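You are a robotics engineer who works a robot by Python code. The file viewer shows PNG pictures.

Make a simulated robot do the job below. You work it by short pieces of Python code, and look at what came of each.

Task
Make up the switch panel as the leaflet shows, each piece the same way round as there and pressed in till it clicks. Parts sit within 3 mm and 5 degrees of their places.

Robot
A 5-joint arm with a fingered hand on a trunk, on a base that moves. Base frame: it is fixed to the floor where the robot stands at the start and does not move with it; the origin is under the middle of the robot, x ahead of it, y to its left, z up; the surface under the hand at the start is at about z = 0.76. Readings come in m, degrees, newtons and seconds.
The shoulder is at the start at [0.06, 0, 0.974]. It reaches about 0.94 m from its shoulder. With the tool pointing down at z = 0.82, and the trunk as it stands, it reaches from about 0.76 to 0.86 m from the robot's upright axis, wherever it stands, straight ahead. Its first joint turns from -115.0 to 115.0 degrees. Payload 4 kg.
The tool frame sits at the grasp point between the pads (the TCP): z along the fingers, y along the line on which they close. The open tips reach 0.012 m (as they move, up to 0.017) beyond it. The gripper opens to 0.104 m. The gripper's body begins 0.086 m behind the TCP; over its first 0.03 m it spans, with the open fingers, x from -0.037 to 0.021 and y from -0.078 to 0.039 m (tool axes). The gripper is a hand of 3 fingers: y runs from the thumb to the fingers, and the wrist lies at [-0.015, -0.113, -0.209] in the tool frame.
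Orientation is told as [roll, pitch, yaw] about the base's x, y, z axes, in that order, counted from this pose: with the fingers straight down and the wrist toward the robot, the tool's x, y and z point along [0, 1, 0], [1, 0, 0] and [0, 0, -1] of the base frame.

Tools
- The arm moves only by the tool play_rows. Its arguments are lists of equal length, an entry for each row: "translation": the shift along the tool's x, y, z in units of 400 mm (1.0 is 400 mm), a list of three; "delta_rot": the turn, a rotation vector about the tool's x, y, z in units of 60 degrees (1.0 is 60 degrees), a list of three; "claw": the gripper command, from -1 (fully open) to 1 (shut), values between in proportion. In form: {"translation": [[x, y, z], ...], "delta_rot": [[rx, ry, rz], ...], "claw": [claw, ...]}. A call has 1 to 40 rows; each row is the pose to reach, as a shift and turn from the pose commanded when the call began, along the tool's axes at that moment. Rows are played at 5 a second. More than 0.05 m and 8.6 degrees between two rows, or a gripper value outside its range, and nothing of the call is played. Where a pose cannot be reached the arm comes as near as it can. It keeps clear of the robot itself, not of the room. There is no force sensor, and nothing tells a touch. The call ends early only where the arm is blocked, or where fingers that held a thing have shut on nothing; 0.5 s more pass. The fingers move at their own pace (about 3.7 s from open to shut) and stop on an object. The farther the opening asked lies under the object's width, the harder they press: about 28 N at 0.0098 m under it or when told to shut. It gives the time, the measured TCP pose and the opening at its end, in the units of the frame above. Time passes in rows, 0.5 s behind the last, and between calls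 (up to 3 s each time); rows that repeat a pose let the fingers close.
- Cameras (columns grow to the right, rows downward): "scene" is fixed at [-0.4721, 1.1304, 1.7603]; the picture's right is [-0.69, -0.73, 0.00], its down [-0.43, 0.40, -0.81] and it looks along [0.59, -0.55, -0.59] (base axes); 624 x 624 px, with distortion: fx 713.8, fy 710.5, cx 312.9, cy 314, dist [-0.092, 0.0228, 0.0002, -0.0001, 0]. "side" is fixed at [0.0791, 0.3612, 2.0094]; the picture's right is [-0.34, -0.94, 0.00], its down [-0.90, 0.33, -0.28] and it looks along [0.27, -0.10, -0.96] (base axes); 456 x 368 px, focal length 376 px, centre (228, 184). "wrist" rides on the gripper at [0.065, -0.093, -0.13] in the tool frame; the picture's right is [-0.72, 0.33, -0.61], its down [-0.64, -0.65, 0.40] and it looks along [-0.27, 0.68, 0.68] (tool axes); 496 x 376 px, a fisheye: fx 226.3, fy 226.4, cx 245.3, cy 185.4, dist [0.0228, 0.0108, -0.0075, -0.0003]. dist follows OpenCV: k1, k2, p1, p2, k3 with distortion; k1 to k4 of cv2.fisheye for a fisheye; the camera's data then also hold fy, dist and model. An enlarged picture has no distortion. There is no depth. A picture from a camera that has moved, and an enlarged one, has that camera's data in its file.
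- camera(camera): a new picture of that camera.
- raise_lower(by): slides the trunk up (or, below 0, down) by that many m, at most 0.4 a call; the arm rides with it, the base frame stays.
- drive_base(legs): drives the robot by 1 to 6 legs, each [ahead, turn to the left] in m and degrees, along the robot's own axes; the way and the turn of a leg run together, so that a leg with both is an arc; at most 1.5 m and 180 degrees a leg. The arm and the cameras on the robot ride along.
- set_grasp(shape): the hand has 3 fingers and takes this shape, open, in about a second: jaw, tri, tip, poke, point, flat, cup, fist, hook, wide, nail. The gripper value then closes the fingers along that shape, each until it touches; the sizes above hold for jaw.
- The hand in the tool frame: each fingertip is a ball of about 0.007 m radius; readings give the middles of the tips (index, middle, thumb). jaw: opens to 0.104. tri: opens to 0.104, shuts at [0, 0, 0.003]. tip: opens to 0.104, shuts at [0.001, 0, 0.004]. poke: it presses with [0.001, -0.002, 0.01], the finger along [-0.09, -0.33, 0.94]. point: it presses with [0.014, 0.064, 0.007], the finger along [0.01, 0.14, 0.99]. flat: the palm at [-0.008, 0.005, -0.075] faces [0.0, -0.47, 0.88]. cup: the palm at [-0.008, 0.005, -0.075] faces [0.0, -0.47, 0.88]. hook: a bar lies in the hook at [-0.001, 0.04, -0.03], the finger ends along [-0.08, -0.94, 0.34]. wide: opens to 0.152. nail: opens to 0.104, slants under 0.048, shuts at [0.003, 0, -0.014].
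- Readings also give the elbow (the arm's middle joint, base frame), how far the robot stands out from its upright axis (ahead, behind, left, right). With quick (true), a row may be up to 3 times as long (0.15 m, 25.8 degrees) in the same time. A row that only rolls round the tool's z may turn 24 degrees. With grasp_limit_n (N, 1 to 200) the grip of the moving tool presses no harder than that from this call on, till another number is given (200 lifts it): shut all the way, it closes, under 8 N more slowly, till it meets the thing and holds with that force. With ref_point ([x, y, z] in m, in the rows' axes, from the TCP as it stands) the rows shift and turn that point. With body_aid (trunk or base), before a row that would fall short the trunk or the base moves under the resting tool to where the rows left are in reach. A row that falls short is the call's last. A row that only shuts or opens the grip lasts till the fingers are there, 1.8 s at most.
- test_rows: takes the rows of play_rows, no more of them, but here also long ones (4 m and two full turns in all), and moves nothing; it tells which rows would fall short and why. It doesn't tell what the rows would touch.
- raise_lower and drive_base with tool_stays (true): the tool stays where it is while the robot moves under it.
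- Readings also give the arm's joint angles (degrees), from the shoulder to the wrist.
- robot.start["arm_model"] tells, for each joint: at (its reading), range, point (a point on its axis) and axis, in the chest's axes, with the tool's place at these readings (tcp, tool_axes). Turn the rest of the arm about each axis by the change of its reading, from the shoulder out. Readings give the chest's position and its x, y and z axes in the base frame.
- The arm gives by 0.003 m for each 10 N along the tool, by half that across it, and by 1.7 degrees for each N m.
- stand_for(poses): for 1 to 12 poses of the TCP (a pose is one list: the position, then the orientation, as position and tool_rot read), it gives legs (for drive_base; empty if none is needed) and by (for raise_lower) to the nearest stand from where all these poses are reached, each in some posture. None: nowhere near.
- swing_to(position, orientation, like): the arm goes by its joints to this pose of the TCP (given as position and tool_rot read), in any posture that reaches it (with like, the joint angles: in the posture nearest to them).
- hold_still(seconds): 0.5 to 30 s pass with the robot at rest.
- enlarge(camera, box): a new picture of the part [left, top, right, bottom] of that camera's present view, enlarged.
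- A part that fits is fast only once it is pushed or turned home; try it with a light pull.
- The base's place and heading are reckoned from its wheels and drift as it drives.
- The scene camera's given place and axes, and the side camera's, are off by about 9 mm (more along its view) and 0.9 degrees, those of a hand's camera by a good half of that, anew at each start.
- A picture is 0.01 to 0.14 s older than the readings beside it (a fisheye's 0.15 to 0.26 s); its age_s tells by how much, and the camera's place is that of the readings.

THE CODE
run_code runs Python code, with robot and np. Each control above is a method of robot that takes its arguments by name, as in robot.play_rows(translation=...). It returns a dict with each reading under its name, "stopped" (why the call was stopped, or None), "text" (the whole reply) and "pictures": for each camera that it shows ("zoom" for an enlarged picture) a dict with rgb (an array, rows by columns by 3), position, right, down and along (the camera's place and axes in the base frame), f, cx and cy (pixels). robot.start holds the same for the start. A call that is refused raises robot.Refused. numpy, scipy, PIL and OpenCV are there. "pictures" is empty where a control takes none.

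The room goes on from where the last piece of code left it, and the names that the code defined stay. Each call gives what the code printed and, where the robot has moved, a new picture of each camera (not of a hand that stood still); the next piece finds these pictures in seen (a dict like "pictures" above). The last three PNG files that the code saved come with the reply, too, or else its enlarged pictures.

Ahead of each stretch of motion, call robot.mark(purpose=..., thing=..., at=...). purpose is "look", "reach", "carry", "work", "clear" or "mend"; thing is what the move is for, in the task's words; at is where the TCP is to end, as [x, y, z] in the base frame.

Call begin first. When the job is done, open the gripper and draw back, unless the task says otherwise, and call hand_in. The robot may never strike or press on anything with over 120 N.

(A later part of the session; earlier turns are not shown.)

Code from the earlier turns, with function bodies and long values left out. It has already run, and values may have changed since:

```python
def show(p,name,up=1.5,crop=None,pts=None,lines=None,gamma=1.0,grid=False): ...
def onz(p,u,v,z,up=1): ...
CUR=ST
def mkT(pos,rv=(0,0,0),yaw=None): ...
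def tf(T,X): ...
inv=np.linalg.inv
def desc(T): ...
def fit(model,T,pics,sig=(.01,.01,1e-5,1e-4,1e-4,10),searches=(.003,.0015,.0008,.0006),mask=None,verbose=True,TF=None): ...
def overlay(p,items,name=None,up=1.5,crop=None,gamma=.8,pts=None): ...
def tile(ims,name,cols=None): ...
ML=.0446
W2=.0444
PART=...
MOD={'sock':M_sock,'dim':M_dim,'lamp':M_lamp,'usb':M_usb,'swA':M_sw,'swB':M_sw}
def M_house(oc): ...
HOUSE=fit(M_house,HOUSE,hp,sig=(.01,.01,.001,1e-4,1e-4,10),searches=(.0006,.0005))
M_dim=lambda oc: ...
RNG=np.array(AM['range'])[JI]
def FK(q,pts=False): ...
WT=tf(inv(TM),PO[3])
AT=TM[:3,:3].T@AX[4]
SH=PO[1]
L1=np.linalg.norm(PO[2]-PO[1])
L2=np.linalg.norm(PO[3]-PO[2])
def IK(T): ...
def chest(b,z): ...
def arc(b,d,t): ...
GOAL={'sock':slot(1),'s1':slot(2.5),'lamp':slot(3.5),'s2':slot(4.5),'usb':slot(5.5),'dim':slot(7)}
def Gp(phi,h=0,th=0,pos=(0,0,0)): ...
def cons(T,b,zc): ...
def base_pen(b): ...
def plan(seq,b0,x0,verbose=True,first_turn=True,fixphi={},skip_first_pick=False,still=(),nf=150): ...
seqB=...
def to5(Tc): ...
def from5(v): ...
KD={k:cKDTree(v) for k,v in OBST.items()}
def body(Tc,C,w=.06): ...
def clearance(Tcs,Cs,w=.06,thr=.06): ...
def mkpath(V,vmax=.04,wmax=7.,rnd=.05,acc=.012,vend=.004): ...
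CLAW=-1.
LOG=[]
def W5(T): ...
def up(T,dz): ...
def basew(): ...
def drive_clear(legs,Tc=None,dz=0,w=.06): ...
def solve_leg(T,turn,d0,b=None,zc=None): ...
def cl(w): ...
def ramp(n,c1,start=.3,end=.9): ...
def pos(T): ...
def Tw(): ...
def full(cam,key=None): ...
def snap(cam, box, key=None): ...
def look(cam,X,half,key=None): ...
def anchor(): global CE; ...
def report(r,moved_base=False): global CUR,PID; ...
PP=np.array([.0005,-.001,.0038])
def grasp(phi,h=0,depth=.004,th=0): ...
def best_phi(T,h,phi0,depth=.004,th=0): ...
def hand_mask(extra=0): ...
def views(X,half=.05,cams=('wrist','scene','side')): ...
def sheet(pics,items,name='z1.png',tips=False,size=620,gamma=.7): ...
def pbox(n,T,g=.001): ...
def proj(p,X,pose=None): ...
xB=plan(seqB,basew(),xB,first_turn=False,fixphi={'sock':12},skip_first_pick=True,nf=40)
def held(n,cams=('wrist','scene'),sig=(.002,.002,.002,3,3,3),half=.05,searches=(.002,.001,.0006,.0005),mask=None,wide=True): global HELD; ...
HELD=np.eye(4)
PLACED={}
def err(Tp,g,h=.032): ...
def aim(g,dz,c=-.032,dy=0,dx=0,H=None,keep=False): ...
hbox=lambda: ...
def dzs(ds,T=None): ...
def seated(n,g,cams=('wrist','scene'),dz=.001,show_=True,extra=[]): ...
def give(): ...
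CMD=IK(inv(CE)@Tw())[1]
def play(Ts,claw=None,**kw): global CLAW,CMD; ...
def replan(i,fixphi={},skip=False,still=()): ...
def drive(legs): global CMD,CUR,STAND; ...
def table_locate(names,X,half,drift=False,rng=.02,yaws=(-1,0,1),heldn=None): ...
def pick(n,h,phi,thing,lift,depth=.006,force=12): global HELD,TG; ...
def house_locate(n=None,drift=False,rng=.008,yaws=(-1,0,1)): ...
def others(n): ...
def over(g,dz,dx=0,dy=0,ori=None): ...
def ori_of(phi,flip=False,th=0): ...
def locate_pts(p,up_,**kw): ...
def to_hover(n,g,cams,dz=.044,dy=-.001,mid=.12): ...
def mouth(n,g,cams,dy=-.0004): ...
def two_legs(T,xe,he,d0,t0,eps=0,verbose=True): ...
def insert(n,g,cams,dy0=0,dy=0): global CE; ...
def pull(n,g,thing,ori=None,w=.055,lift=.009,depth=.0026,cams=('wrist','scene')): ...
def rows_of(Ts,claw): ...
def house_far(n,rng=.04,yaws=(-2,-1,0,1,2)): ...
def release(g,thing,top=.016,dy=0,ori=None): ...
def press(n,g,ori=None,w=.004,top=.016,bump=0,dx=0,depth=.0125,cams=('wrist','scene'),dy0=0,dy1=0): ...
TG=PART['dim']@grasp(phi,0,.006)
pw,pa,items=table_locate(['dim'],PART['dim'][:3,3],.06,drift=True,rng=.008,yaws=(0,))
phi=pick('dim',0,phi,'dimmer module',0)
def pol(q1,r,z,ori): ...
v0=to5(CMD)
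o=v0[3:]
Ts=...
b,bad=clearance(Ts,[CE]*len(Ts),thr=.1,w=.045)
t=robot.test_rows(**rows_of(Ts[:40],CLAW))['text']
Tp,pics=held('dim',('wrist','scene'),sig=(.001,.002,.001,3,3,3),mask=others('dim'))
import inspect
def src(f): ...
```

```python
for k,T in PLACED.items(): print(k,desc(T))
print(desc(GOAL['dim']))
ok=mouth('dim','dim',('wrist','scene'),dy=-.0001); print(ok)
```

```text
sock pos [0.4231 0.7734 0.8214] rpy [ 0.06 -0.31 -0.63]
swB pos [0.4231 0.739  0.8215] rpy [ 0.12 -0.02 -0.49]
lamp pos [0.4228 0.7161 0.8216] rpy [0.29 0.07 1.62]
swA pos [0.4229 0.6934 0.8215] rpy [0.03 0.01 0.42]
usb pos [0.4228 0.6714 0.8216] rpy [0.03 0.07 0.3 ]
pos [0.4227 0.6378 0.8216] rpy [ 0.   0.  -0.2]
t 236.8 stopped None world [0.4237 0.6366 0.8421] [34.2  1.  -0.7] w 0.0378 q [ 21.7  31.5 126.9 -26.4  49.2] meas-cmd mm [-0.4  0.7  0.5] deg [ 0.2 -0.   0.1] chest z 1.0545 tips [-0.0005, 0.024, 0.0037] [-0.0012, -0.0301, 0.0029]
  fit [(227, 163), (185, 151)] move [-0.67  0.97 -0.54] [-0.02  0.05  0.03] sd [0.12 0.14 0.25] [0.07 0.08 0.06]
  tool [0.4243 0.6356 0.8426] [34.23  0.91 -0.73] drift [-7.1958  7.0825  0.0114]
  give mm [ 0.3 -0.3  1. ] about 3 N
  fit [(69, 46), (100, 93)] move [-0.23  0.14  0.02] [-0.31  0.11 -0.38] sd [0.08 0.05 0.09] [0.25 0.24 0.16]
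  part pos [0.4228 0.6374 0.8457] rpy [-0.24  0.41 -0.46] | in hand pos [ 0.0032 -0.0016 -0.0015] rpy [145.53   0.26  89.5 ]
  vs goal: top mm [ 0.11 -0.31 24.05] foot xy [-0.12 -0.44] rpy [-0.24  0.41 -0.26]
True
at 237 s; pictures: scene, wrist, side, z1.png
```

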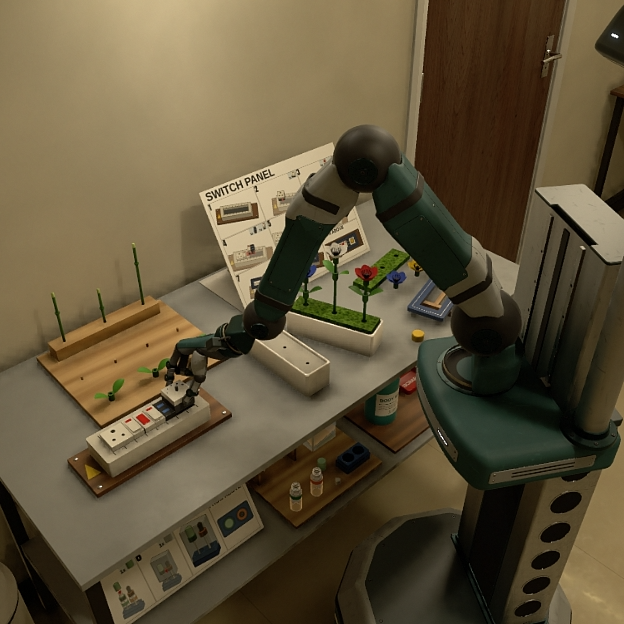

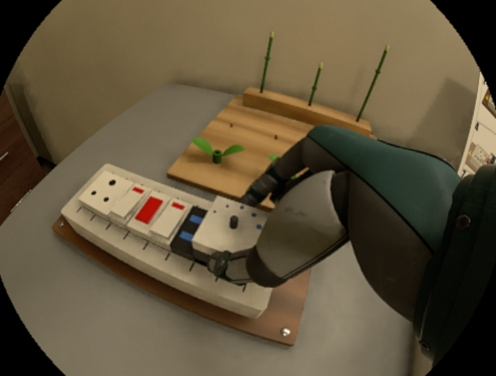

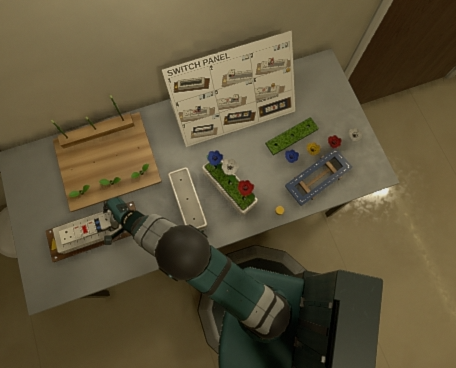

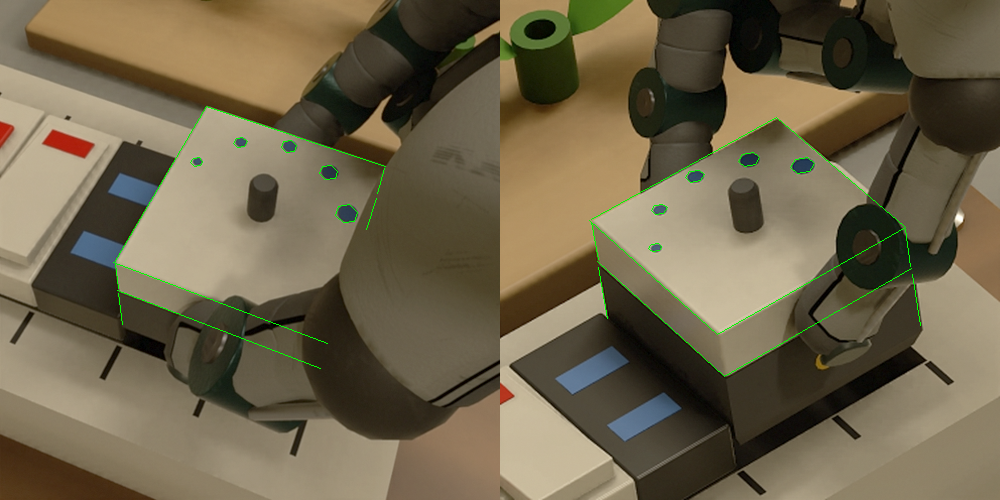

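```python
insert('dim','dim',('wrist','scene'),dy0=.0001,dy=.0001)
```

```text
t 238.5 stopped None world [0.4234 0.6357 0.824 ] [34.3  0.8 -0.7] w 0.0381 q [ 21.7  34.7 126.3 -29.   49.2] meas-cmd mm [-0.9 -0.4  2.9] deg [-0.  0.  0.] chest z 1.0545 tips [-0.0005, 0.024, 0.0037] [-0.0012, -0.0301, 0.0029]
  fit [(214, 146), (179, 145)] move [-0.98 -0.4  -0.52] [-0.    0.03 -0.03] sd [0.14 0.14 0.24] [0.07 0.08 0.08]
  tool [0.4244 0.6361 0.8245] [34.29  0.76 -0.71] drift [-7.1958  7.0825  0.0114]
  give mm [0.1 0.  3.4] about 11 N
  fit [(67, 64), (81, 78)] move [-0.08  0.03  0.55] [0.38 0.07 0.12] sd [0.09 0.06 0.1 ] [0.27 0.25 0.2 ]
  part pos [0.4228 0.638  0.8281] rpy [ 0.2   0.33 -0.31] | in hand pos [ 0.0036 -0.0017 -0.0019] rpy [145.91   0.13  89.43]
  vs goal: top mm [0.11 0.21 6.48] foot xy [-0.08  0.32] rpy [ 0.2   0.33 -0.11]
at 239 s; pictures: scene, wrist, side, z1.png
```

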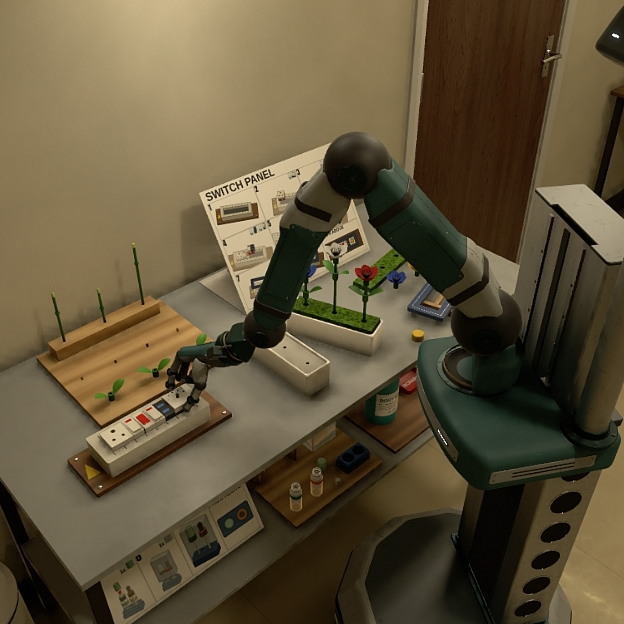

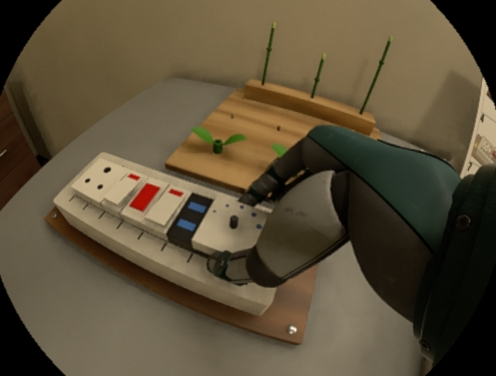

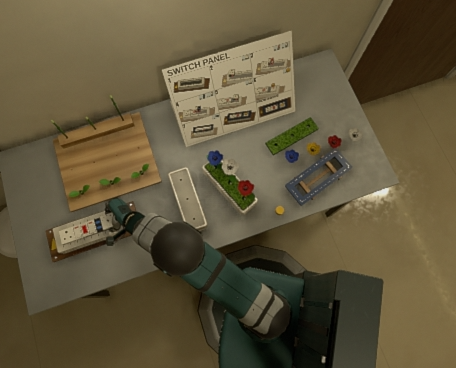

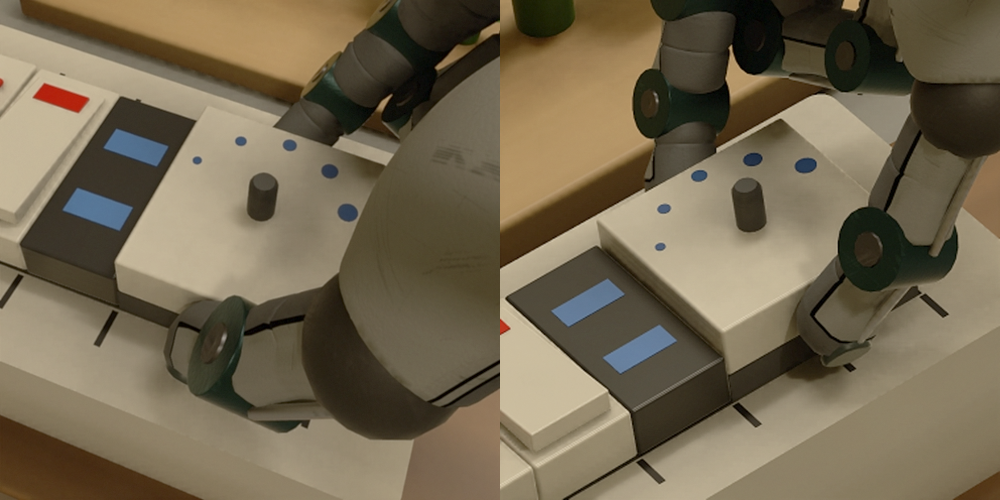

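```python
for r in LOG[-60:]:
    print(r['time_s'],np.round(r['position'],4),np.round(r['tool_rot'],1),r['gripper_width'],r['fingertips'][0],r['fingertips'][2])
print(ML,W2,PP)
```

```text
41.4 [0.4273 0.7612 0.8218] [12.2  1.  -0.5] 0.0414 [0.0002, 0.0256, 0.0036] [0.0007, -0.0285, 0.0032]
45.0 [0.4473 0.6436 1.0807] [ 21.6   2.6 -26.2] 0.0597 [-0.0003, 0.0376, 0.0046] [0.0002, -0.0386, 0.0023]
48.0 [ 0.4378 -0.0435  1.0808] [ 21.5   2.6 -46.4] 0.0597 [-0.0003, 0.0376, 0.0046] [0.0002, -0.0386, 0.0023]
51.5 [ 0.7139 -0.2468  0.8374] [ 33.6   0.1 -62.8] 0.0597 [-0.0003, 0.0376, 0.0046] [0.0002, -0.0386, 0.0023]
54.5 [ 0.714  -0.2462  0.7896] [ 33.6   0.1 -62.8] 0.0397 [0.0006, 0.025, 0.0035] [0.0008, -0.0288, 0.003]
59.5 [0.3627 0.0754 1.0953] [ 0.4 37.2 42. ] 0.0397 [0.0006, 0.025, 0.0035] [0.0008, -0.0288, 0.003]
62.3 [0.4638 0.4989 1.0954] [ 0.3 37.1 39.7] 0.0397 [0.0006, 0.025, 0.0035] [0.0008, -0.0288, 0.003]
67.8 [0.4235 0.7312 0.8618] [ 32.4   0.4 178.5] 0.0397 [0.0006, 0.025, 0.0035] [0.0008, -0.0288, 0.003]
69.5 [0.4228 0.7382 0.8417] [ 31.8   1.  179.2] 0.0397 [0.0006, 0.025, 0.0035] [0.0006, -0.029, 0.0028]
71.4 [0.4224 0.7383 0.8247] [ 31.9   1.3 179.3] 0.0402 [0.0006, 0.025, 0.0035] [0.0021, -0.0293, 0.0026]
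73.4 [0.4211 0.736  0.8469] [ 31.8   1.2 179.3] 0.0557 [0.0004, 0.0354, 0.0041] [-0.0001, -0.0359, 0.0036]
76.8 [0.4238 0.7379 0.8338] [  16.3   -3.5 -165.6] 0.0075 [0.0026, 0.0038, 0.0024] [0.0022, -0.0088, 0.0007]
81.6 [0.421  0.738  0.8244] [  26.6    0.6 -176.4] 0.0389 [0.0005, 0.0251, 0.0036] [0.0005, -0.031, 0.0034]
86.1 [0.4222 0.7706 0.8234] [  26.7    0.5 -172.9] 0.039 [-0.0013, 0.0244, 0.004] [0.0004, -0.0304, 0.0031]
92.9 [0.5154 0.7045 1.078 ] [-13.2   0.4  37.8] 0.0631 [-0.0013, 0.037, 0.0036] [0.0006, -0.0396, 0.0031]
99.7 [ 0.2046 -0.3381  1.0781] [-13.3   0.4  65. ] 0.0631 [-0.0013, 0.037, 0.0036] [0.0006, -0.0396, 0.0031]
103.1 [ 0.5513 -0.2696  0.8447] [-15.3   0.   52.3] 0.0631 [-0.0013, 0.037, 0.0036] [0.0006, -0.0396, 0.0031]
106.0 [ 0.5506 -0.2689  0.7896] [-15.3  -0.1  52.3] 0.0371 [-0.0005, 0.0239, 0.0041] [0.0005, -0.0293, 0.0032]
109.5 [ 0.3811 -0.5266  1.0937] [-15.3  -0.1  38.9] 0.0369 [-0.0005, 0.0239, 0.0041] [0.0005, -0.0293, 0.0032]
117.8 [0.4012 0.8438 1.0947] [-15.4  -0.1  14.6] 0.0367 [-0.0005, 0.0239, 0.0041] [0.0005, -0.0293, 0.0032]
120.4 [0.4298 0.7041 0.8608] [-14.2   0.3  -0.2] 0.0367 [-0.0005, 0.0239, 0.0041] [0.0005, -0.0293, 0.0032]
121.9 [0.4279 0.7056 0.8428] [-14.9  -0.3   0.5] 0.0367 [-0.0005, 0.0239, 0.0041] [0.0005, -0.0293, 0.0032]
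123.6 [0.4273 0.706  0.8243] [-14.9  -0.5   0.6] 0.0367 [-0.0005, 0.0239, 0.0041] [0.0005, -0.0293, 0.0032]
125.7 [0.4302 0.7076 0.8471] [-14.8  -0.4   0.7] 0.0563 [0.0005, 0.0334, 0.0044] [-0.0004, -0.0359, 0.0037]
129.6 [0.4293 0.7083 0.8367] [-15.   -1.1   0.6] 0.0021 [0.0015, 0.0083, 0.0039] [-0.0008, -0.0093, 0.0033]
133.2 [0.4281 0.7071 0.8226] [-14.9  -0.2   0.4] 0.0384 [0.0, 0.0241, 0.004] [0.0001, -0.0305, 0.0026]
134.5 [0.4285 0.7074 0.8227] [-14.7  -0.5   0.4] 0.0371 [-0.0017, 0.0243, 0.0037] [-0.0011, -0.03, 0.0029]
139.4 [0.3692 0.8308 1.0877] [-0.3 37.  89.2] 0.0617 [0.0002, 0.0376, 0.0045] [-0.0003, -0.0381, 0.0026]
144.4 [0.3661 0.1742 1.086 ] [ -0.2  37.  120.5] 0.0617 [0.0002, 0.0376, 0.0045] [-0.0003, -0.0381, 0.0026]
149.5 [0.3571 0.0859 0.8381] [8.3 0.  1.3] 0.0617 [0.0002, 0.0376, 0.0045] [-0.0003, -0.0381, 0.0026]
152.5 [0.3571 0.0853 0.789 ] [8.1 0.  1.3] 0.04 [0.0008, 0.0245, 0.0039] [-0.0005, -0.029, 0.0035]
157.6 [0.3718 0.0718 1.1053] [-0.1 37.  92. ] 0.0398 [0.0008, 0.0245, 0.0039] [-0.0005, -0.029, 0.0035]
162.1 [0.5094 0.4924 1.1049] [-0.2 37.  61. ] 0.0397 [0.0012, 0.0263, 0.0041] [0.0009, -0.0292, 0.003]
167.3 [0.4285 0.6817 0.8638] [  7.8   0.1 179.7] 0.0399 [0.0012, 0.0263, 0.0041] [0.0, -0.0292, 0.0035]
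168.8 [0.429  0.6802 0.8438] [  7.7   0.1 179.6] 0.0399 [0.0012, 0.0263, 0.0041] [0.0, -0.0292, 0.0035]
170.5 [0.428  0.6822 0.8252] [  7.9   0.1 179.8] 0.0402 [0.0018, 0.025, 0.0044] [0.0012, -0.029, 0.0037]
172.5 [0.4281 0.681  0.8476] [  7.9   0.1 179.7] 0.0561 [0.0, 0.0356, 0.004] [-0.0004, -0.0358, 0.0029]
174.5 [0.4313 0.6824 0.8325] [  8.8  -3.  179.3] 0.0275 [-0.0002, 0.0252, 0.0051] [0.003, -0.0223, 0.004]
176.0 [0.4302 0.6828 0.8305] [  8.9  -2.7 179.3] 0.03 [0.0018, 0.0248, 0.0043] [0.0046, -0.0208, 0.0028]
176.7 [0.4301 0.6825 0.8303] [  8.8  -2.4 179.3] 0.0301 [0.0018, 0.0248, 0.0043] [0.0046, -0.0208, 0.0028]
180.8 [0.4271 0.6797 0.8238] [  7.9  -0.1 179.5] 0.0379 [-0.0002, 0.0253, 0.0045] [-0.0005, -0.0305, 0.0031]
182.7 [0.4289 0.6775 0.8855] [  8.8   1.1 177.7] 0.0594 [0.0002, 0.0355, 0.0037] [0.0, -0.0368, 0.0035]
189.9 [0.6202 0.3848 0.8347] [ 17.1  -0.2 -48.5] 0.0594 [0.0002, 0.0355, 0.0037] [0.0, -0.0368, 0.0035]
192.7 [0.6242 0.3804 0.7882] [ 16.4   0.1 -48.1] 0.0392 [-0.0001, 0.0252, 0.0045] [0.0, -0.0295, 0.0028]
196.9 [0.4643 0.8243 0.9102] [16.7 -0.3  0. ] 0.0378 [-0.0001, 0.0252, 0.0045] [0.0, -0.0295, 0.0028]
198.4 [0.4093 0.7179 0.909 ] [16.4  0.1  7.2] 0.0378 [-0.0001, 0.0252, 0.0045] [0.0, -0.0295, 0.0028]
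200.0 [0.4323 0.6587 0.8609] [16.3 -0.1 -0.7] 0.0378 [-0.0001, 0.0252, 0.0045] [0.0, -0.0295, 0.0028]
201.7 [0.432  0.6533 0.8408] [16.  -0.4 -0.7] 0.0378 [0.0014, 0.0243, 0.0042] [-0.001, -0.0293, 0.0035]
202.8 [0.4328 0.6567 0.8403] [17.   0.6 -1.9] 0.0378 [0.0014, 0.0243, 0.0042] [-0.0014, -0.0288, 0.0022]
204.7 [0.4329 0.6581 0.8242] [16.9  0.5 -1.8] 0.0378 [-0.0014, 0.025, 0.0029] [-0.0014, -0.0288, 0.0022]
206.7 [0.4322 0.6566 0.8445] [16.9  0.6 -1.9] 0.0565 [0.0004, 0.0356, 0.0043] [0.0004, -0.0354, 0.0028]
209.5 [0.4331 0.6569 0.8337] [17.1  0.5 -1.8] 0.0137 [-0.0001, 0.0133, 0.0043] [-0.0007, -0.014, 0.0036]
214.3 [0.4318 0.6588 0.8238] [16.9  0.6 -1.9] 0.04 [0.0001, 0.0254, 0.0034] [0.0002, -0.0307, 0.003]
218.4 [0.5318 0.4795 1.0907] [ 29.6   2.4 -39.2] 0.061 [-0.0001, 0.0377, 0.0041] [-0.0005, -0.0391, 0.0038]
221.2 [0.4593 0.04   1.0897] [ 29.5   2.4 -67. ] 0.061 [-0.0001, 0.0377, 0.0041] [-0.0005, -0.0391, 0.0038]
224.8 [ 0.6256 -0.2835  0.8388] [ 33.9  -0.2 -81.6] 0.061 [-0.0001, 0.0377, 0.0041] [-0.0005, -0.0391, 0.0038]
227.8 [ 0.6262 -0.2823  0.7876] [ 34.    0.1 -81.8] 0.038 [0.0004, 0.0256, 0.0032] [0.0005, -0.0297, 0.0023]
235.3 [0.4335 0.6287 0.8633] [34.3 -0.1 -0.4] 0.0378 [-0.0005, 0.024, 0.0037] [-0.0012, -0.0301, 0.0029]
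236.8 [0.4305 0.629  0.8418] [34.2  1.  -0.7] 0.0378 [-0.0005, 0.024, 0.0037] [-0.0012, -0.0301, 0.0029]
238.5 [0.4309 0.6272 0.8235] [34.3  0.8 -0.8] 0.0381 [-0.0005, 0.024, 0.0037] [-0.0012, -0.0301, 0.0029]
0.0446 0.0444 [ 0.0005 -0.001   0.0038]
at 239 s; pictures: none, as the robot has not moved
```

```python
release('dim','dimmer module',top=.018)
Tp=press('dim','dim',ori=ori_of(17),w=.016,top=.018,depth=.0125)
```

```text
t 240.6 stopped None world [0.4242 0.6354 0.8496] [34.2  0.9 -0.7] w 0.0557 q [ 21.7  30.3 127.  -25.3  49.2] meas-cmd mm [ 0.4 -0.4  0.1] deg [ 0.1 -0.   0.1] chest z 1.0545 tips [-0.0003, 0.0352, 0.004] [-0.0003, -0.0358, 0.003]
t 244.0 stopped None world [0.4225 0.6358 0.8331] [17.   0.2 16.1] w 0.0168 q [ 20.8  32.  120.  -11.9  27.1] meas-cmd mm [-1.3 -1.2 13.6] deg [ 0.4 -0.1  0. ] chest z 1.0545 tips [0.0009, 0.0092, 0.0032] [0.0005, -0.0149, 0.0027]
  fit [(267, 176), (238, 173)] move [ 0.3  -0.08 -0.33] [-0.01  0.04  0.07] sd [0.11 0.09 0.19] [0.06 0.07 0.06]
  tool [0.4222 0.6359 0.8334] [17.05  0.18 16.06] drift [-7.1958  7.0825  0.0114]
  give mm [-1.7 -1.2 13.9] about 46 N
  coarse6 [0. 0. 0. 0. 0. 0.] 5.43
  fit [(51, 49), (70, 69)] move [-0.2   0.48  0.03] [ 0.01 -0.39  0.38] sd [0.09 0.05 0.11] [0.33 0.23 0.21]
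  vs goal: top mm [-0.2   0.48  0.03] foot xy [0.01 0.48] rpy [ 0.01 -0.39  0.38]
at 244 s; pictures: scene, wrist, side, z1.png
```

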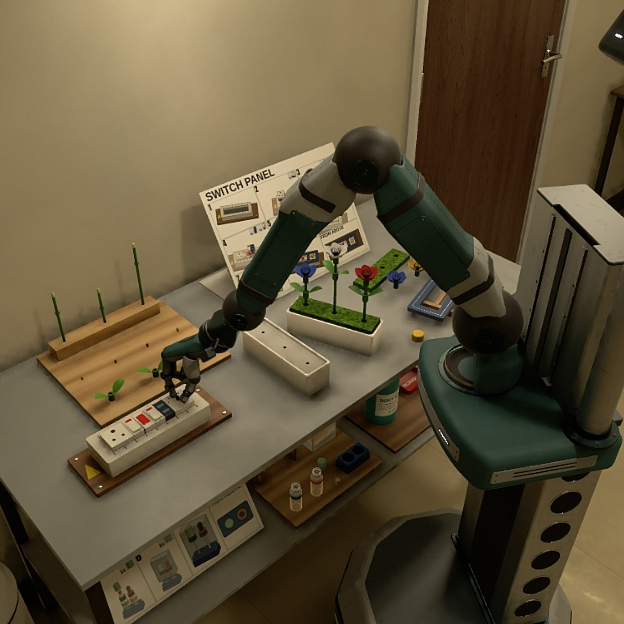

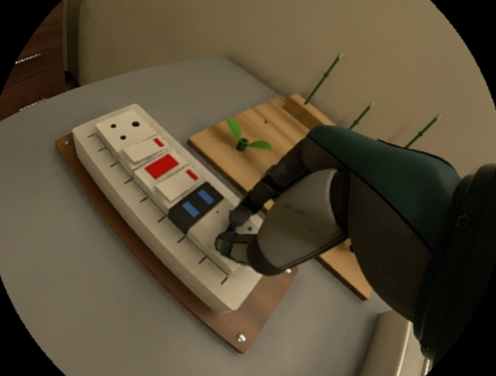

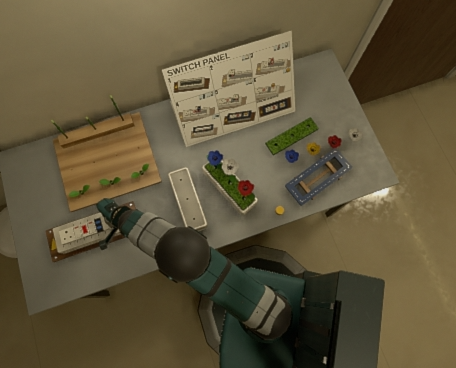

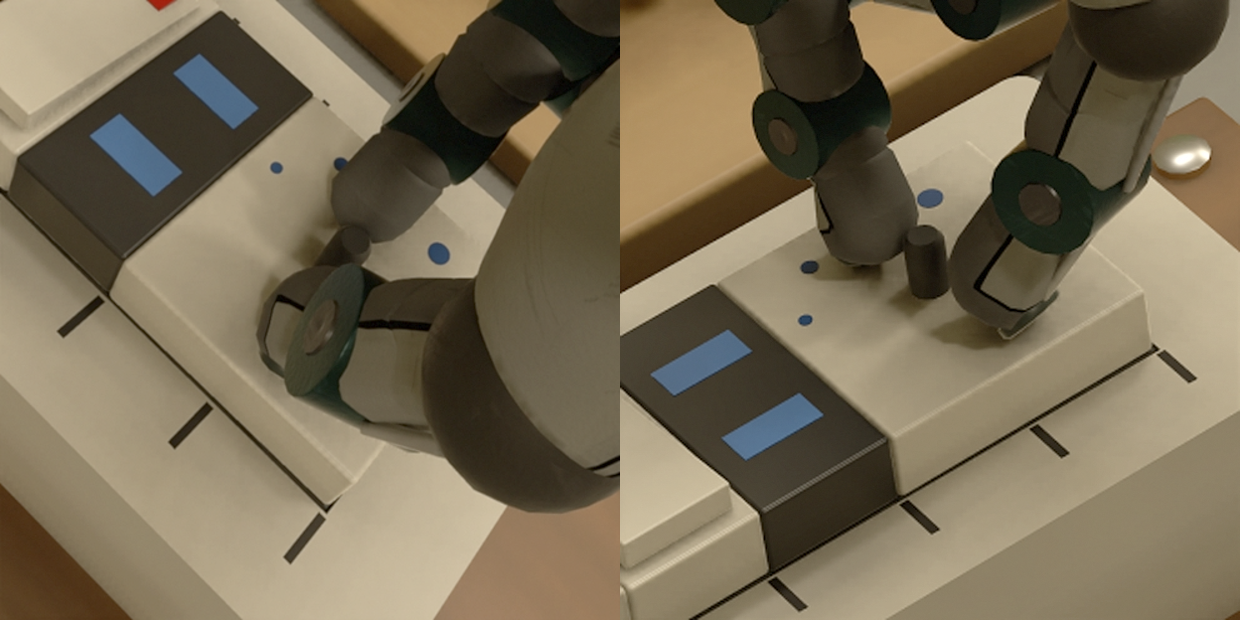

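```python
Tp=pull('dim','dim','dimmer module',ori=ori_of(29.5),lift=.012); PLACED['dim']=Tp
```

```text
t 244.7 stopped stopped in row 3: the held thing left the tool; the commanded pose is now the measured one world [0.4242 0.6366 0.8352] [16.9  0.1 16.1] w 0.0134 q [ 20.9  31.1 120.4 -11.6  26.9] meas-cmd mm [-0.3  2.8 10.2] deg [  5.2 -12.7 -11.7] chest z 1.0539 tips [0.0001, 0.0183, 0.005] [-0.0011, -0.0177, 0.0038]
Traceback (most recent call last):
  File "code97", line 1, in <module>
    Tp=pull('dim','dim','dimmer module',ori=ori_of(29.5),lift=.012); PLACED['dim']=Tp
  File "code75", line 9, in pull
    play(A+B+C,[c0]*len(A)+[cl(w)]*len(B)+[1]*5,grasp_limit_n=9)
    ~~~~^^^^^^^^^^^^^^^^^^^^^^^^^^^^^^^^^^^^^^^^^^^^^^^^^^^^^^^^
  File "code43", line 10, in play
    raise RuntimeError(r['stopped'])
RuntimeError: stopped in row 3: the held thing left the tool; the commanded pose is now the measured one
at 245 s; pictures: scene, wrist, side
```

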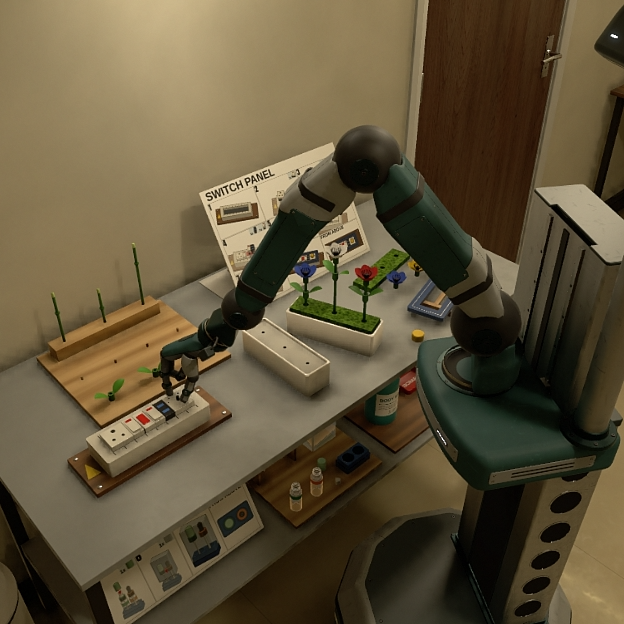

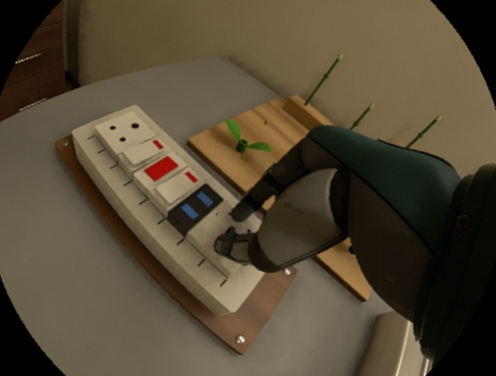

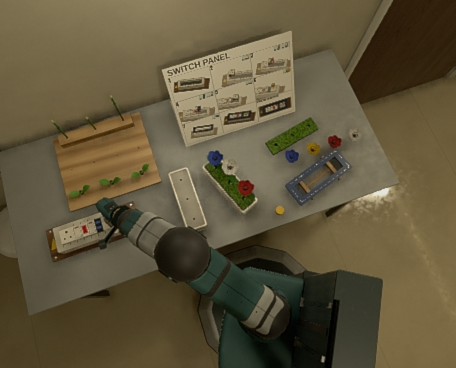

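```python
print(desc(CE@CMD),desc(Tw()))
o0=to5(CMD)[3:]; ori=ori_of(29.5); k=int(np.ceil(np.abs(ori-o0).max()/4.5)); depth=.0026; g='dim'
A=[over(g,.009+.003*min(1,i),ori=o0+(ori-o0)*(i+1)/k) for i in range(k)]; B=[A[-1]]+[over(g,d,ori=ori) for d in(.003,-.005,-.007-depth,-.007-depth)]
C=[B[-1]]*2+[over(g,-.007-depth+d,ori=ori) for d in(.0013,.0026,.0026)]
play(A+B+C,[cl(.055)]*(len(A)+len(B))+[1]*5,grasp_limit_n=9)
house_locate(); give(); Tp=seated('dim','dim'); PLACED['dim']=Tp
```

```text
pos [0.4242 0.6366 0.8352] rpy [-179.91  -16.9   106.15] pos [0.4242 0.6366 0.8352] rpy [-179.92  -16.87  106.12]
t 248.9 stopped None world [0.4244 0.6355 0.8232] [29.5 -0.1  3.4] w 0.0388 q [ 21.5  33.9 125.  -24.9  43.3] meas-cmd mm [ 0.6 -0.6 -1.5] deg [ 0.  -0.1 -0. ] chest z 1.0538 tips [0.0004, 0.025, 0.004] [-0.0002, -0.0308, 0.0025]
  fit [(234, 162), (208, 163)] move [ 0.51 -0.96 -0.4 ] [-0.    0.03 -0.04] sd [0.14 0.14 0.22] [0.06 0.07 0.07]
  tool [0.4239 0.6365 0.8236] [29.54 -0.11  3.49] drift [-7.1958  7.0825  0.0114]
  give mm [ 0.1  0.4 -1.1] about -4 N
  coarse6 [0. 0. 0. 0. 0. 0.] 5.28
  fit [(62, 61), (75, 72)] move [-0.2   0.43  0.09] [ 0.29 -0.32  0.62] sd [0.08 0.05 0.11] [0.27 0.26 0.19]
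  vs goal: top mm [-0.2   0.43  0.09] foot xy [-0.02  0.59] rpy [ 0.28 -0.32  0.62]
at 249 s; pictures: scene, wrist, side, z1.png
```

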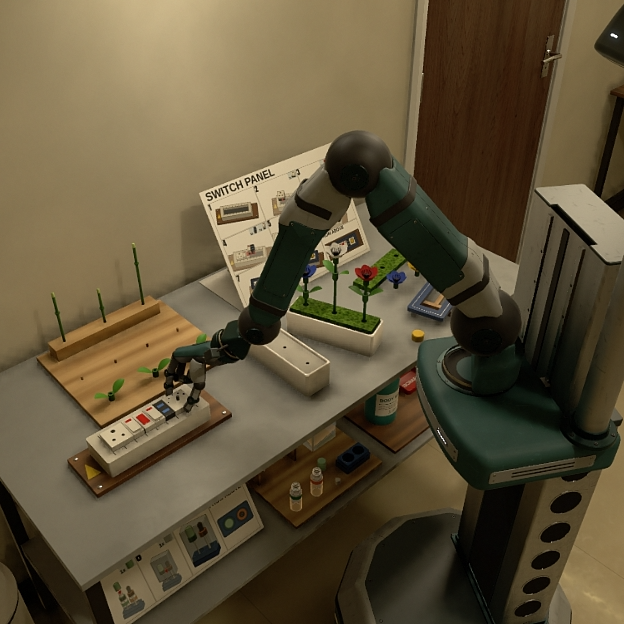

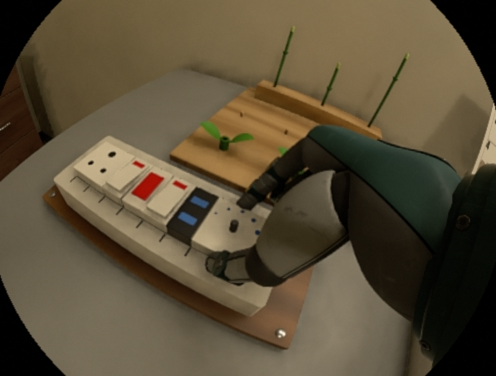

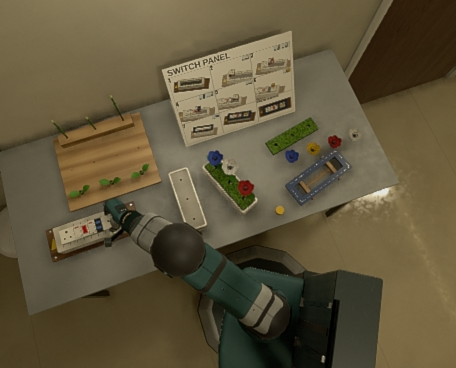

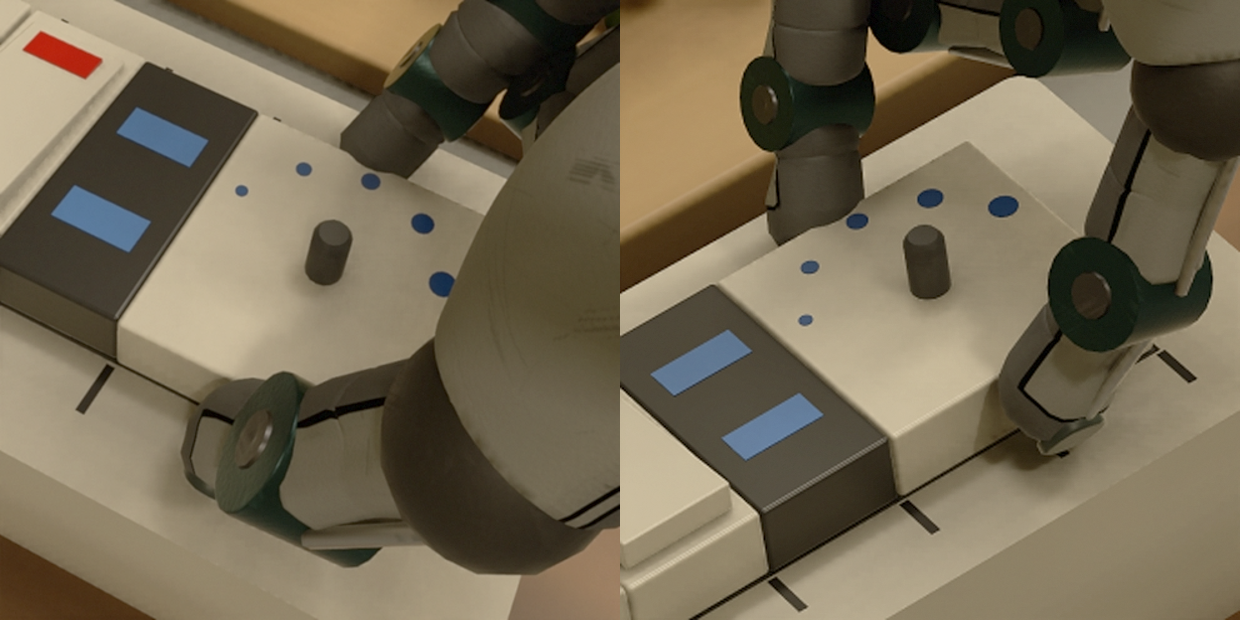

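```python
pk=views(PART['knob'][:3,3]-[0,0,.008],.03,('scene','side'))
sheet(pk,[],name='z1.png',size=500)
a=snap('side',[215,85,305,135]); show(a,'z2.png',up=2.4,gamma=.8)
print(desc(PART['knob']),desc(GOAL['knob']))
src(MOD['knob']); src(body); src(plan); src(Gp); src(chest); print(RNG,L1,L2,SH,WT,AT); print(seqB[6:],xB[30:])
```

```text
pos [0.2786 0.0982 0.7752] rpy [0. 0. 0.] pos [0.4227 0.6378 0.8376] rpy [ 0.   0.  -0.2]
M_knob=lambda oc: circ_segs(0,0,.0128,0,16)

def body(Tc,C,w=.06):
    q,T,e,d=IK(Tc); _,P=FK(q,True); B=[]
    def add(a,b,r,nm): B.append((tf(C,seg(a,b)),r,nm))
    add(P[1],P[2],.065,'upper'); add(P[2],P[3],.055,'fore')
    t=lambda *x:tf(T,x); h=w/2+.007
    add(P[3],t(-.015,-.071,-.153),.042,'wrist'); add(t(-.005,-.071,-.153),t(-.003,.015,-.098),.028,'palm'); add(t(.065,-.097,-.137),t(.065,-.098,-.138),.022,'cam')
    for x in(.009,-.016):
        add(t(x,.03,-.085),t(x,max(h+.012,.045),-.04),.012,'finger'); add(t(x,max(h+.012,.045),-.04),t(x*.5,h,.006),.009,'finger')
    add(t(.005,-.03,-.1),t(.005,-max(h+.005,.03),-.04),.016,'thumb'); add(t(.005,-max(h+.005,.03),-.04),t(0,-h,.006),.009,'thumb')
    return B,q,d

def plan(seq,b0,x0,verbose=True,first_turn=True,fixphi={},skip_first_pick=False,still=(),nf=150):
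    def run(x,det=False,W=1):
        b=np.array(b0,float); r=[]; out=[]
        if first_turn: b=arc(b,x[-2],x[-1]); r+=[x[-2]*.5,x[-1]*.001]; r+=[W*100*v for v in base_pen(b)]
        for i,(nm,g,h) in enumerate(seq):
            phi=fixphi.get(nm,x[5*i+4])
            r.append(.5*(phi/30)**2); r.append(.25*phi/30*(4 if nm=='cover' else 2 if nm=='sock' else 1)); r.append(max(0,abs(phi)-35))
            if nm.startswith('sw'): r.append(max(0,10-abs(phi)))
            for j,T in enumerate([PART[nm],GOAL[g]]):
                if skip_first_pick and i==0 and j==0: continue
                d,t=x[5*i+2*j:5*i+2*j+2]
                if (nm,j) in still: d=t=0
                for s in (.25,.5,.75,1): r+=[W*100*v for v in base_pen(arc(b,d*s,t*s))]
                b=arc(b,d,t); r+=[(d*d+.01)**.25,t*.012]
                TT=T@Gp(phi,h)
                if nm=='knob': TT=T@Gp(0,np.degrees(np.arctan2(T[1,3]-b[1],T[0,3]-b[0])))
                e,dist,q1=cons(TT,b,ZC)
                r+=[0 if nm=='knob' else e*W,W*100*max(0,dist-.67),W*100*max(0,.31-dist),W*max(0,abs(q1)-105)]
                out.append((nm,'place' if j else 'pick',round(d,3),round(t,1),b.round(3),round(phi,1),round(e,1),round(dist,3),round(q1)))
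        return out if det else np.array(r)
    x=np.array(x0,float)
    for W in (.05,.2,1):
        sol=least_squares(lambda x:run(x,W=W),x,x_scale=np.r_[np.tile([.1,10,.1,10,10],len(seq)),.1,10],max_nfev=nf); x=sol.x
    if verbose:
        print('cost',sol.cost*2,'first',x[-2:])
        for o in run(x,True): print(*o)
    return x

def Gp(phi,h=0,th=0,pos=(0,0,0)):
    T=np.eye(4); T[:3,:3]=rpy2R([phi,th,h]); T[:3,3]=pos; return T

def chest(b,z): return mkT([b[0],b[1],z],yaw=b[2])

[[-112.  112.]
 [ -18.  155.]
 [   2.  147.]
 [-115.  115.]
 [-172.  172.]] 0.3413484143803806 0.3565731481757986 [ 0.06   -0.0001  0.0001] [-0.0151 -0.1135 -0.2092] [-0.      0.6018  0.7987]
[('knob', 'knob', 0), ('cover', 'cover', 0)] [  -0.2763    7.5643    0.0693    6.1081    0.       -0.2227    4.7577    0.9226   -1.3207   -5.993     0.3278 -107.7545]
at 249 s; pictures: z1.png, z2.png
```

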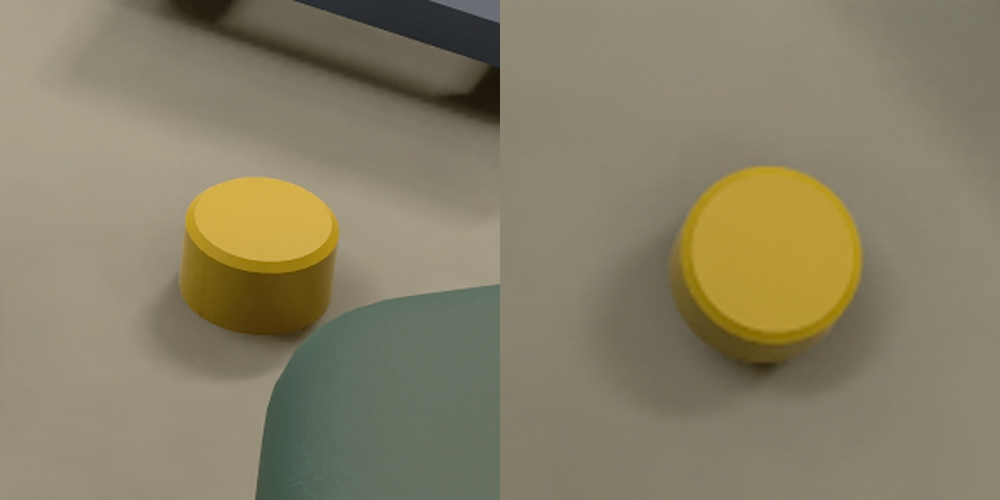

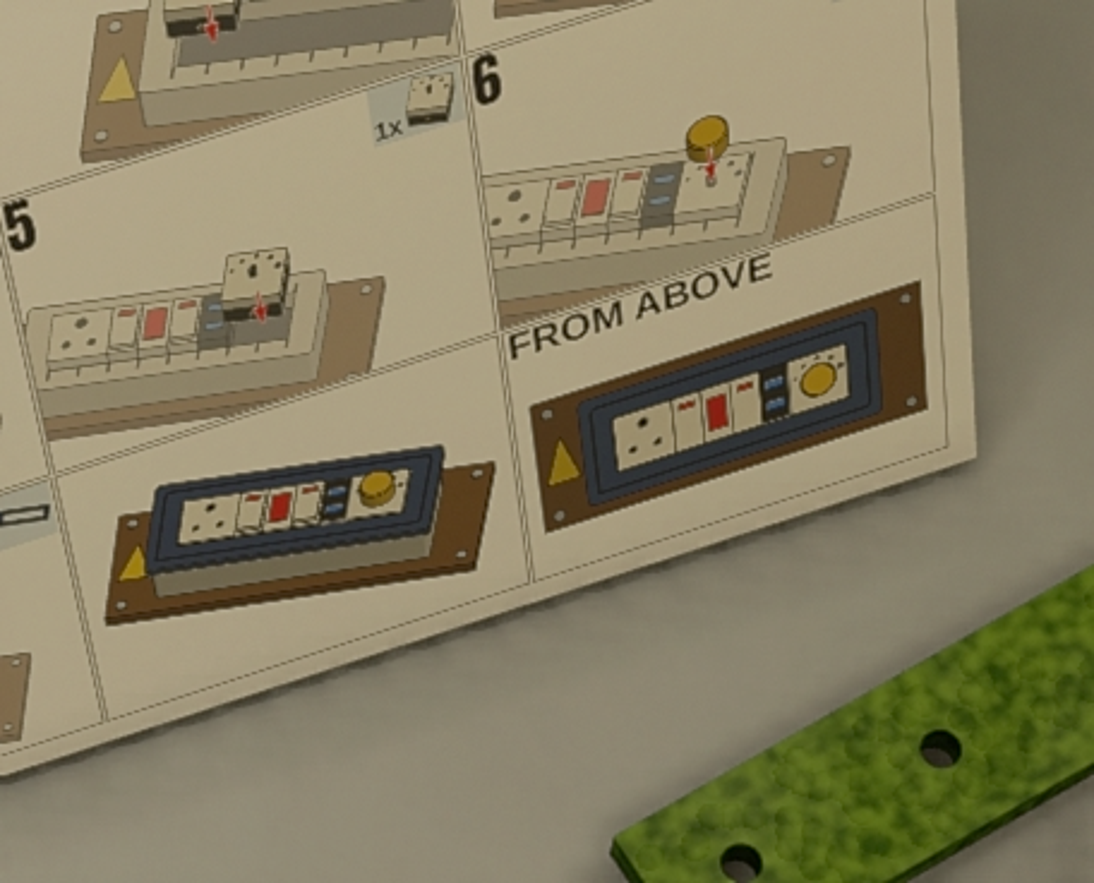

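```python
GOAL['knob']=mkT(PLACED['dim'][:3,3]*[1,1,0]+[0,0,.8376],yaw=-.2); print(desc(GOAL['knob']))
o=ori_of(0); print(o, basew(), CUR['text'][-900:])
for r in (.34,.36,.38,.39,.40,.42):
    T=from5(pol(60,r,.772,o)); q,_,_,d=IK(T)
    Ts=[from5(pol(22,.55,1.0,o)),from5(pol(60,r+.03,1.0,o)),from5(pol(60,r,.87,o)),T]
    t=robot.test_rows(**rows_of(Ts,0)); print(r,q.round(1),round(d,3),t['text'][:300])
for r in (.77,.78,.79,.80):
    for z in (.83,.9):
        T=from5(pol(20,r,z,o)); q,_,_,d=IK(T); print(r,z,q.round(1),round(d,3))
```

```text
pos [0.4225 0.6382 0.8376] rpy [ 0.   0.  -0.2]
[143.0061   0.    ] [-0.021   0.2346 58.1079] time_s: 248.9
position: [0.4314, 0.6285, 0.8231]
tool_rot: [29.5, 0.0, 3.4]
gripper_width: 0.0388
shape: tip
fingertips: [[0.0004, 0.025, 0.004], [-0.0087, -0.0021, -0.058], [-0.0002, -0.0308, 0.0025]]
joint angles: [21.5, 33.9, 0.0, 125.0, 0.0, -24.9, 43.3]
elbow: [0.1953, 0.4111, 1.3154]
joints allow a turn about the tool's z of: [0.0, 0.0]
trunk travel left (down, up): [-0.567, 0.423]
robot x, y, heading: [-0.0118, 0.2241, 58.3]
stands out: [0.605, 0.286, 0.326, 0.326]
chest position: [-0.0139, 0.2264, 1.0538]
chest axes: [[0.5272, 0.8498, -0.0004], [-0.8498, 0.5272, 0.0], [0.0002, 0.0003, 1.0]]
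0.34 [ 62.5  27.9 152.6 -37.5   0. ] 0.237 would fall short: row 2, 3, 4 (row 2: the arm can't take that pose from this posture; short by 0.231 m and 27.0 degrees; the last pose is in reach with the trunk moved by 0.1 m; with body_aid the robot looks for a place from which the rows are in reach)
fingertips at the last pose, as now bent (base
0.36 [ 62.4  28.5 149.2 -34.7   0. ] 0.257 would fall short: row 2, 3, 4 (row 2: the arm can't take that pose from this posture; short by 0.192 m and 23.0 degrees; the last pose is in reach with the trunk moved by 0.05 m; with body_aid the robot looks for a place from which the rows are in reach)
fingertips at the last pose, as now bent (bas
0.38 [ 62.3  29.3 145.8 -32.1   0. ] 0.276 would fall short: row 3, 4 (row 3: joint 3 at its end (1 is at the shoulder); short by 0.006 m and 0.0 degrees; another posture of the arm reaches the last pose; with body_aid the robot looks for a place from which the rows are in reach)
fingertips at the last pose, as now bent (base frame): [[0.422
0.39 [ 62.2  29.8 144.1 -30.8   0. ] 0.285 every row is in reach
fingertips at the last pose, as now bent (base frame): [[0.432, 0.264, 0.769], [0.404, 0.257, 0.831], [0.377, 0.268, 0.77]]
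0.4 [ 62.2  30.2 142.3 -29.6   0. ] 0.295 every row is in reach
fingertips at the last pose, as now bent (base frame): [[0.442, 0.264, 0.769], [0.414, 0.256, 0.831], [0.387, 0.268, 0.77]]
0.42 [ 62.1  31.3 138.8 -27.1   0. ] 0.315 every row is in reach
fingertips at the last pose, as now bent (base frame): [[0.462, 0.263, 0.769], [0.434, 0.256, 0.831], [0.407, 0.267, 0.77]]
0.77 0.83 [21.1 64.7 52.  26.3  0. ] 0.656
0.77 0.9 [21.1 59.1 50.9 32.9  0. ] 0.659
0.78 0.83 [21.1 67.3 46.8 28.8  0. ] 0.666
0.78 0.9 [21.1 61.9 45.6 35.4  0. ] 0.669
0.79 0.83 [21.1 70.4 40.8 31.8  0. ] 0.676
0.79 0.9 [21.1 65.2 39.4 38.4  0. ] 0.679
0.8 0.83 [21.1 74.3 33.1 35.6  0. ] 0.686
0.8 0.9 [21.1 69.5 31.1 42.4  0. ] 0.689
at 249 s; pictures: scene, wrist, side
```

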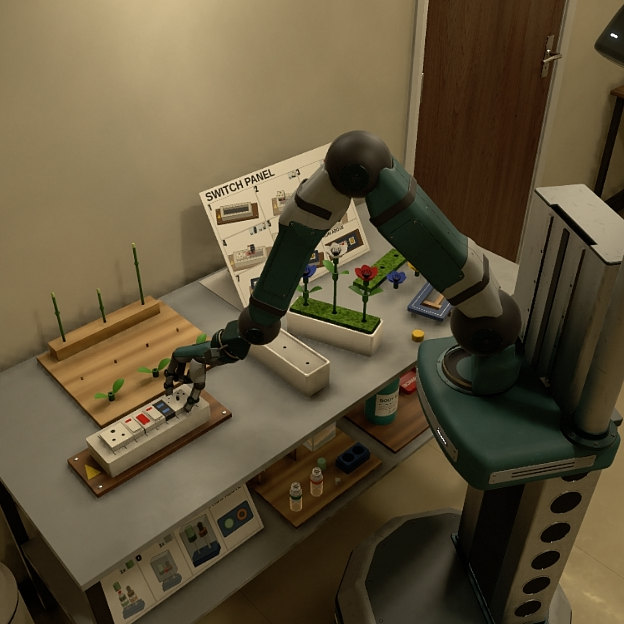

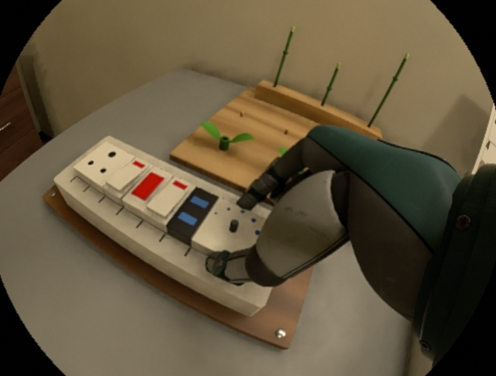

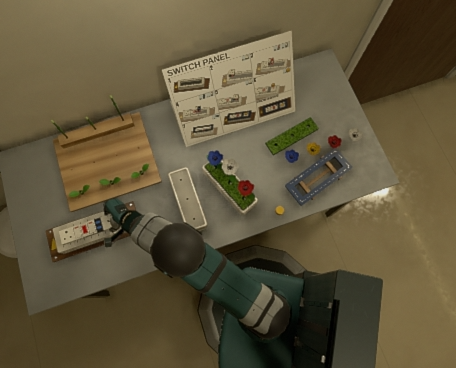

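```python
leg=[-.252,-3.]; b1=arc(basew(),*leg); C1=chest(b1,CE[2,3]); S=tf(C1,SH)
def polar(X,C): x=tf(inv(C),X); return -np.degrees(np.arctan2(x[1],x[0]-.06)),np.hypot(x[0]-.06,x[1])
qk,rk=polar(PART['knob'][:3,3],C1); qd,rd=polar(GOAL['knob'][:3,3],C1); print(b1,qk,rk,qd,rd)
q0,r0=polar(Tw()[:3,3],CE); print(q0,r0, list(KD))
o=ori_of(0)
TsA=mkpath([to5(CMD),W5(up(CE@CMD,.05)),pol(q0,.50,.93,o)],rnd=.03); clearance(TsA,[CE]*len(TsA),.06)
drive_clear([leg],TsA[-1],w=.104)
for name,V in dict(over=[pol(qk-18,.42,1.03,o),pol(qk,rk,1.02,o),pol(qk,rk,.83,o)],
                   front=[pol(qk-22,.36,.90,o+[14,0]),pol(qk,.36,.87,o+[12,0]),pol(qk,rk,.83,o)],
                   front2=[pol(qk-22,.34,.90,o+[18,0]),pol(qk,.35,.87,o+[15,0]),pol(qk,rk,.83,o)]).items():
    Ts=mkpath([to5(TsA[-1])]+V,rnd=.08); print(name,len(Ts)); clearance(Ts,[C1]*len(Ts),.05,.08)
    print(robot.test_rows(**rows_of(TsA[::3]+Ts,0))['text'][:200])
clearance([from5(pol(qk,rk,.773,o))],[C1],.05,.08)
```

```text
[-0.1597  0.0242 55.1079] 51.58986670061306 0.4047396624624893 9.234466435110312 0.7868399305033046
17.793776396495144 0.541366878702378 ['leaflet', 'flowers', 'sample', 'planter', 'stems', 'leaves', 'heads', 'wall']
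  clear {'leaves': (0.058, 'finger')} q [ 19.51  13.93 123.29 -23.87   0.     0.38] [ 21.53  32.39 125.97   5.79  43.24   0.4 ] 
  ends [-0.1597  0.0242 55.1079]
  clear {} q [ 19.51  13.93 123.29   5.79   0.     0.4 ] [ 19.51  13.93 123.29   5.79   0.     0.4 ] 
over 16
  clear {'flowers': (0.046, 'finger'), 'sample': (0.054, 'finger')} q [ 20.12 -10.62 123.92 -18.52   0.     0.29] [ 53.72  18.48 143.1   20.35   0.     0.39] 
every row is in reach
fingertips at the last pose, as now bent (base frame): [[0.445, 0.326, 0.827], [0.418, 0.315, 0.889], [0.39, 0.322, 0.828]]
front 13
  clear {'flowers': (0.038, 'finger'), 'sample': (0.054, 'finger')} q [ 19.95   3.75 124.19 -18.52   0.     0.29] [ 53.85  18.48 143.12  12.03   0.     0.39] 
every row is in reach
fingertips at the last pose, as now bent (base frame): [[0.445, 0.326, 0.827], [0.418, 0.315, 0.889], [0.39, 0.322, 0.828]]
front2 14
  clear {'flowers': (0.049, 'finger'), 'sample': (0.054, 'finger')} q [ 19.88   2.76 124.11 -18.52   0.     0.29] [ 53.85  18.48 143.08  16.12   0.     0.39] 
every row is in reach
fingertips at the last pose, as now bent (base frame): [[0.445, 0.326, 0.827], [0.418, 0.315, 0.889], [0.39, 0.322, 0.828]]
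  clear {'flowers': (0.061, 'palm'), 'sample': (0.046, 'finger')} q [ 53.72  30.29 141.53 -28.81   0.     0.3 ] [ 53.72  30.29 141.53 -28.81   0.     0.3 ]
at 249 s; pictures: scene, wrist, side
```

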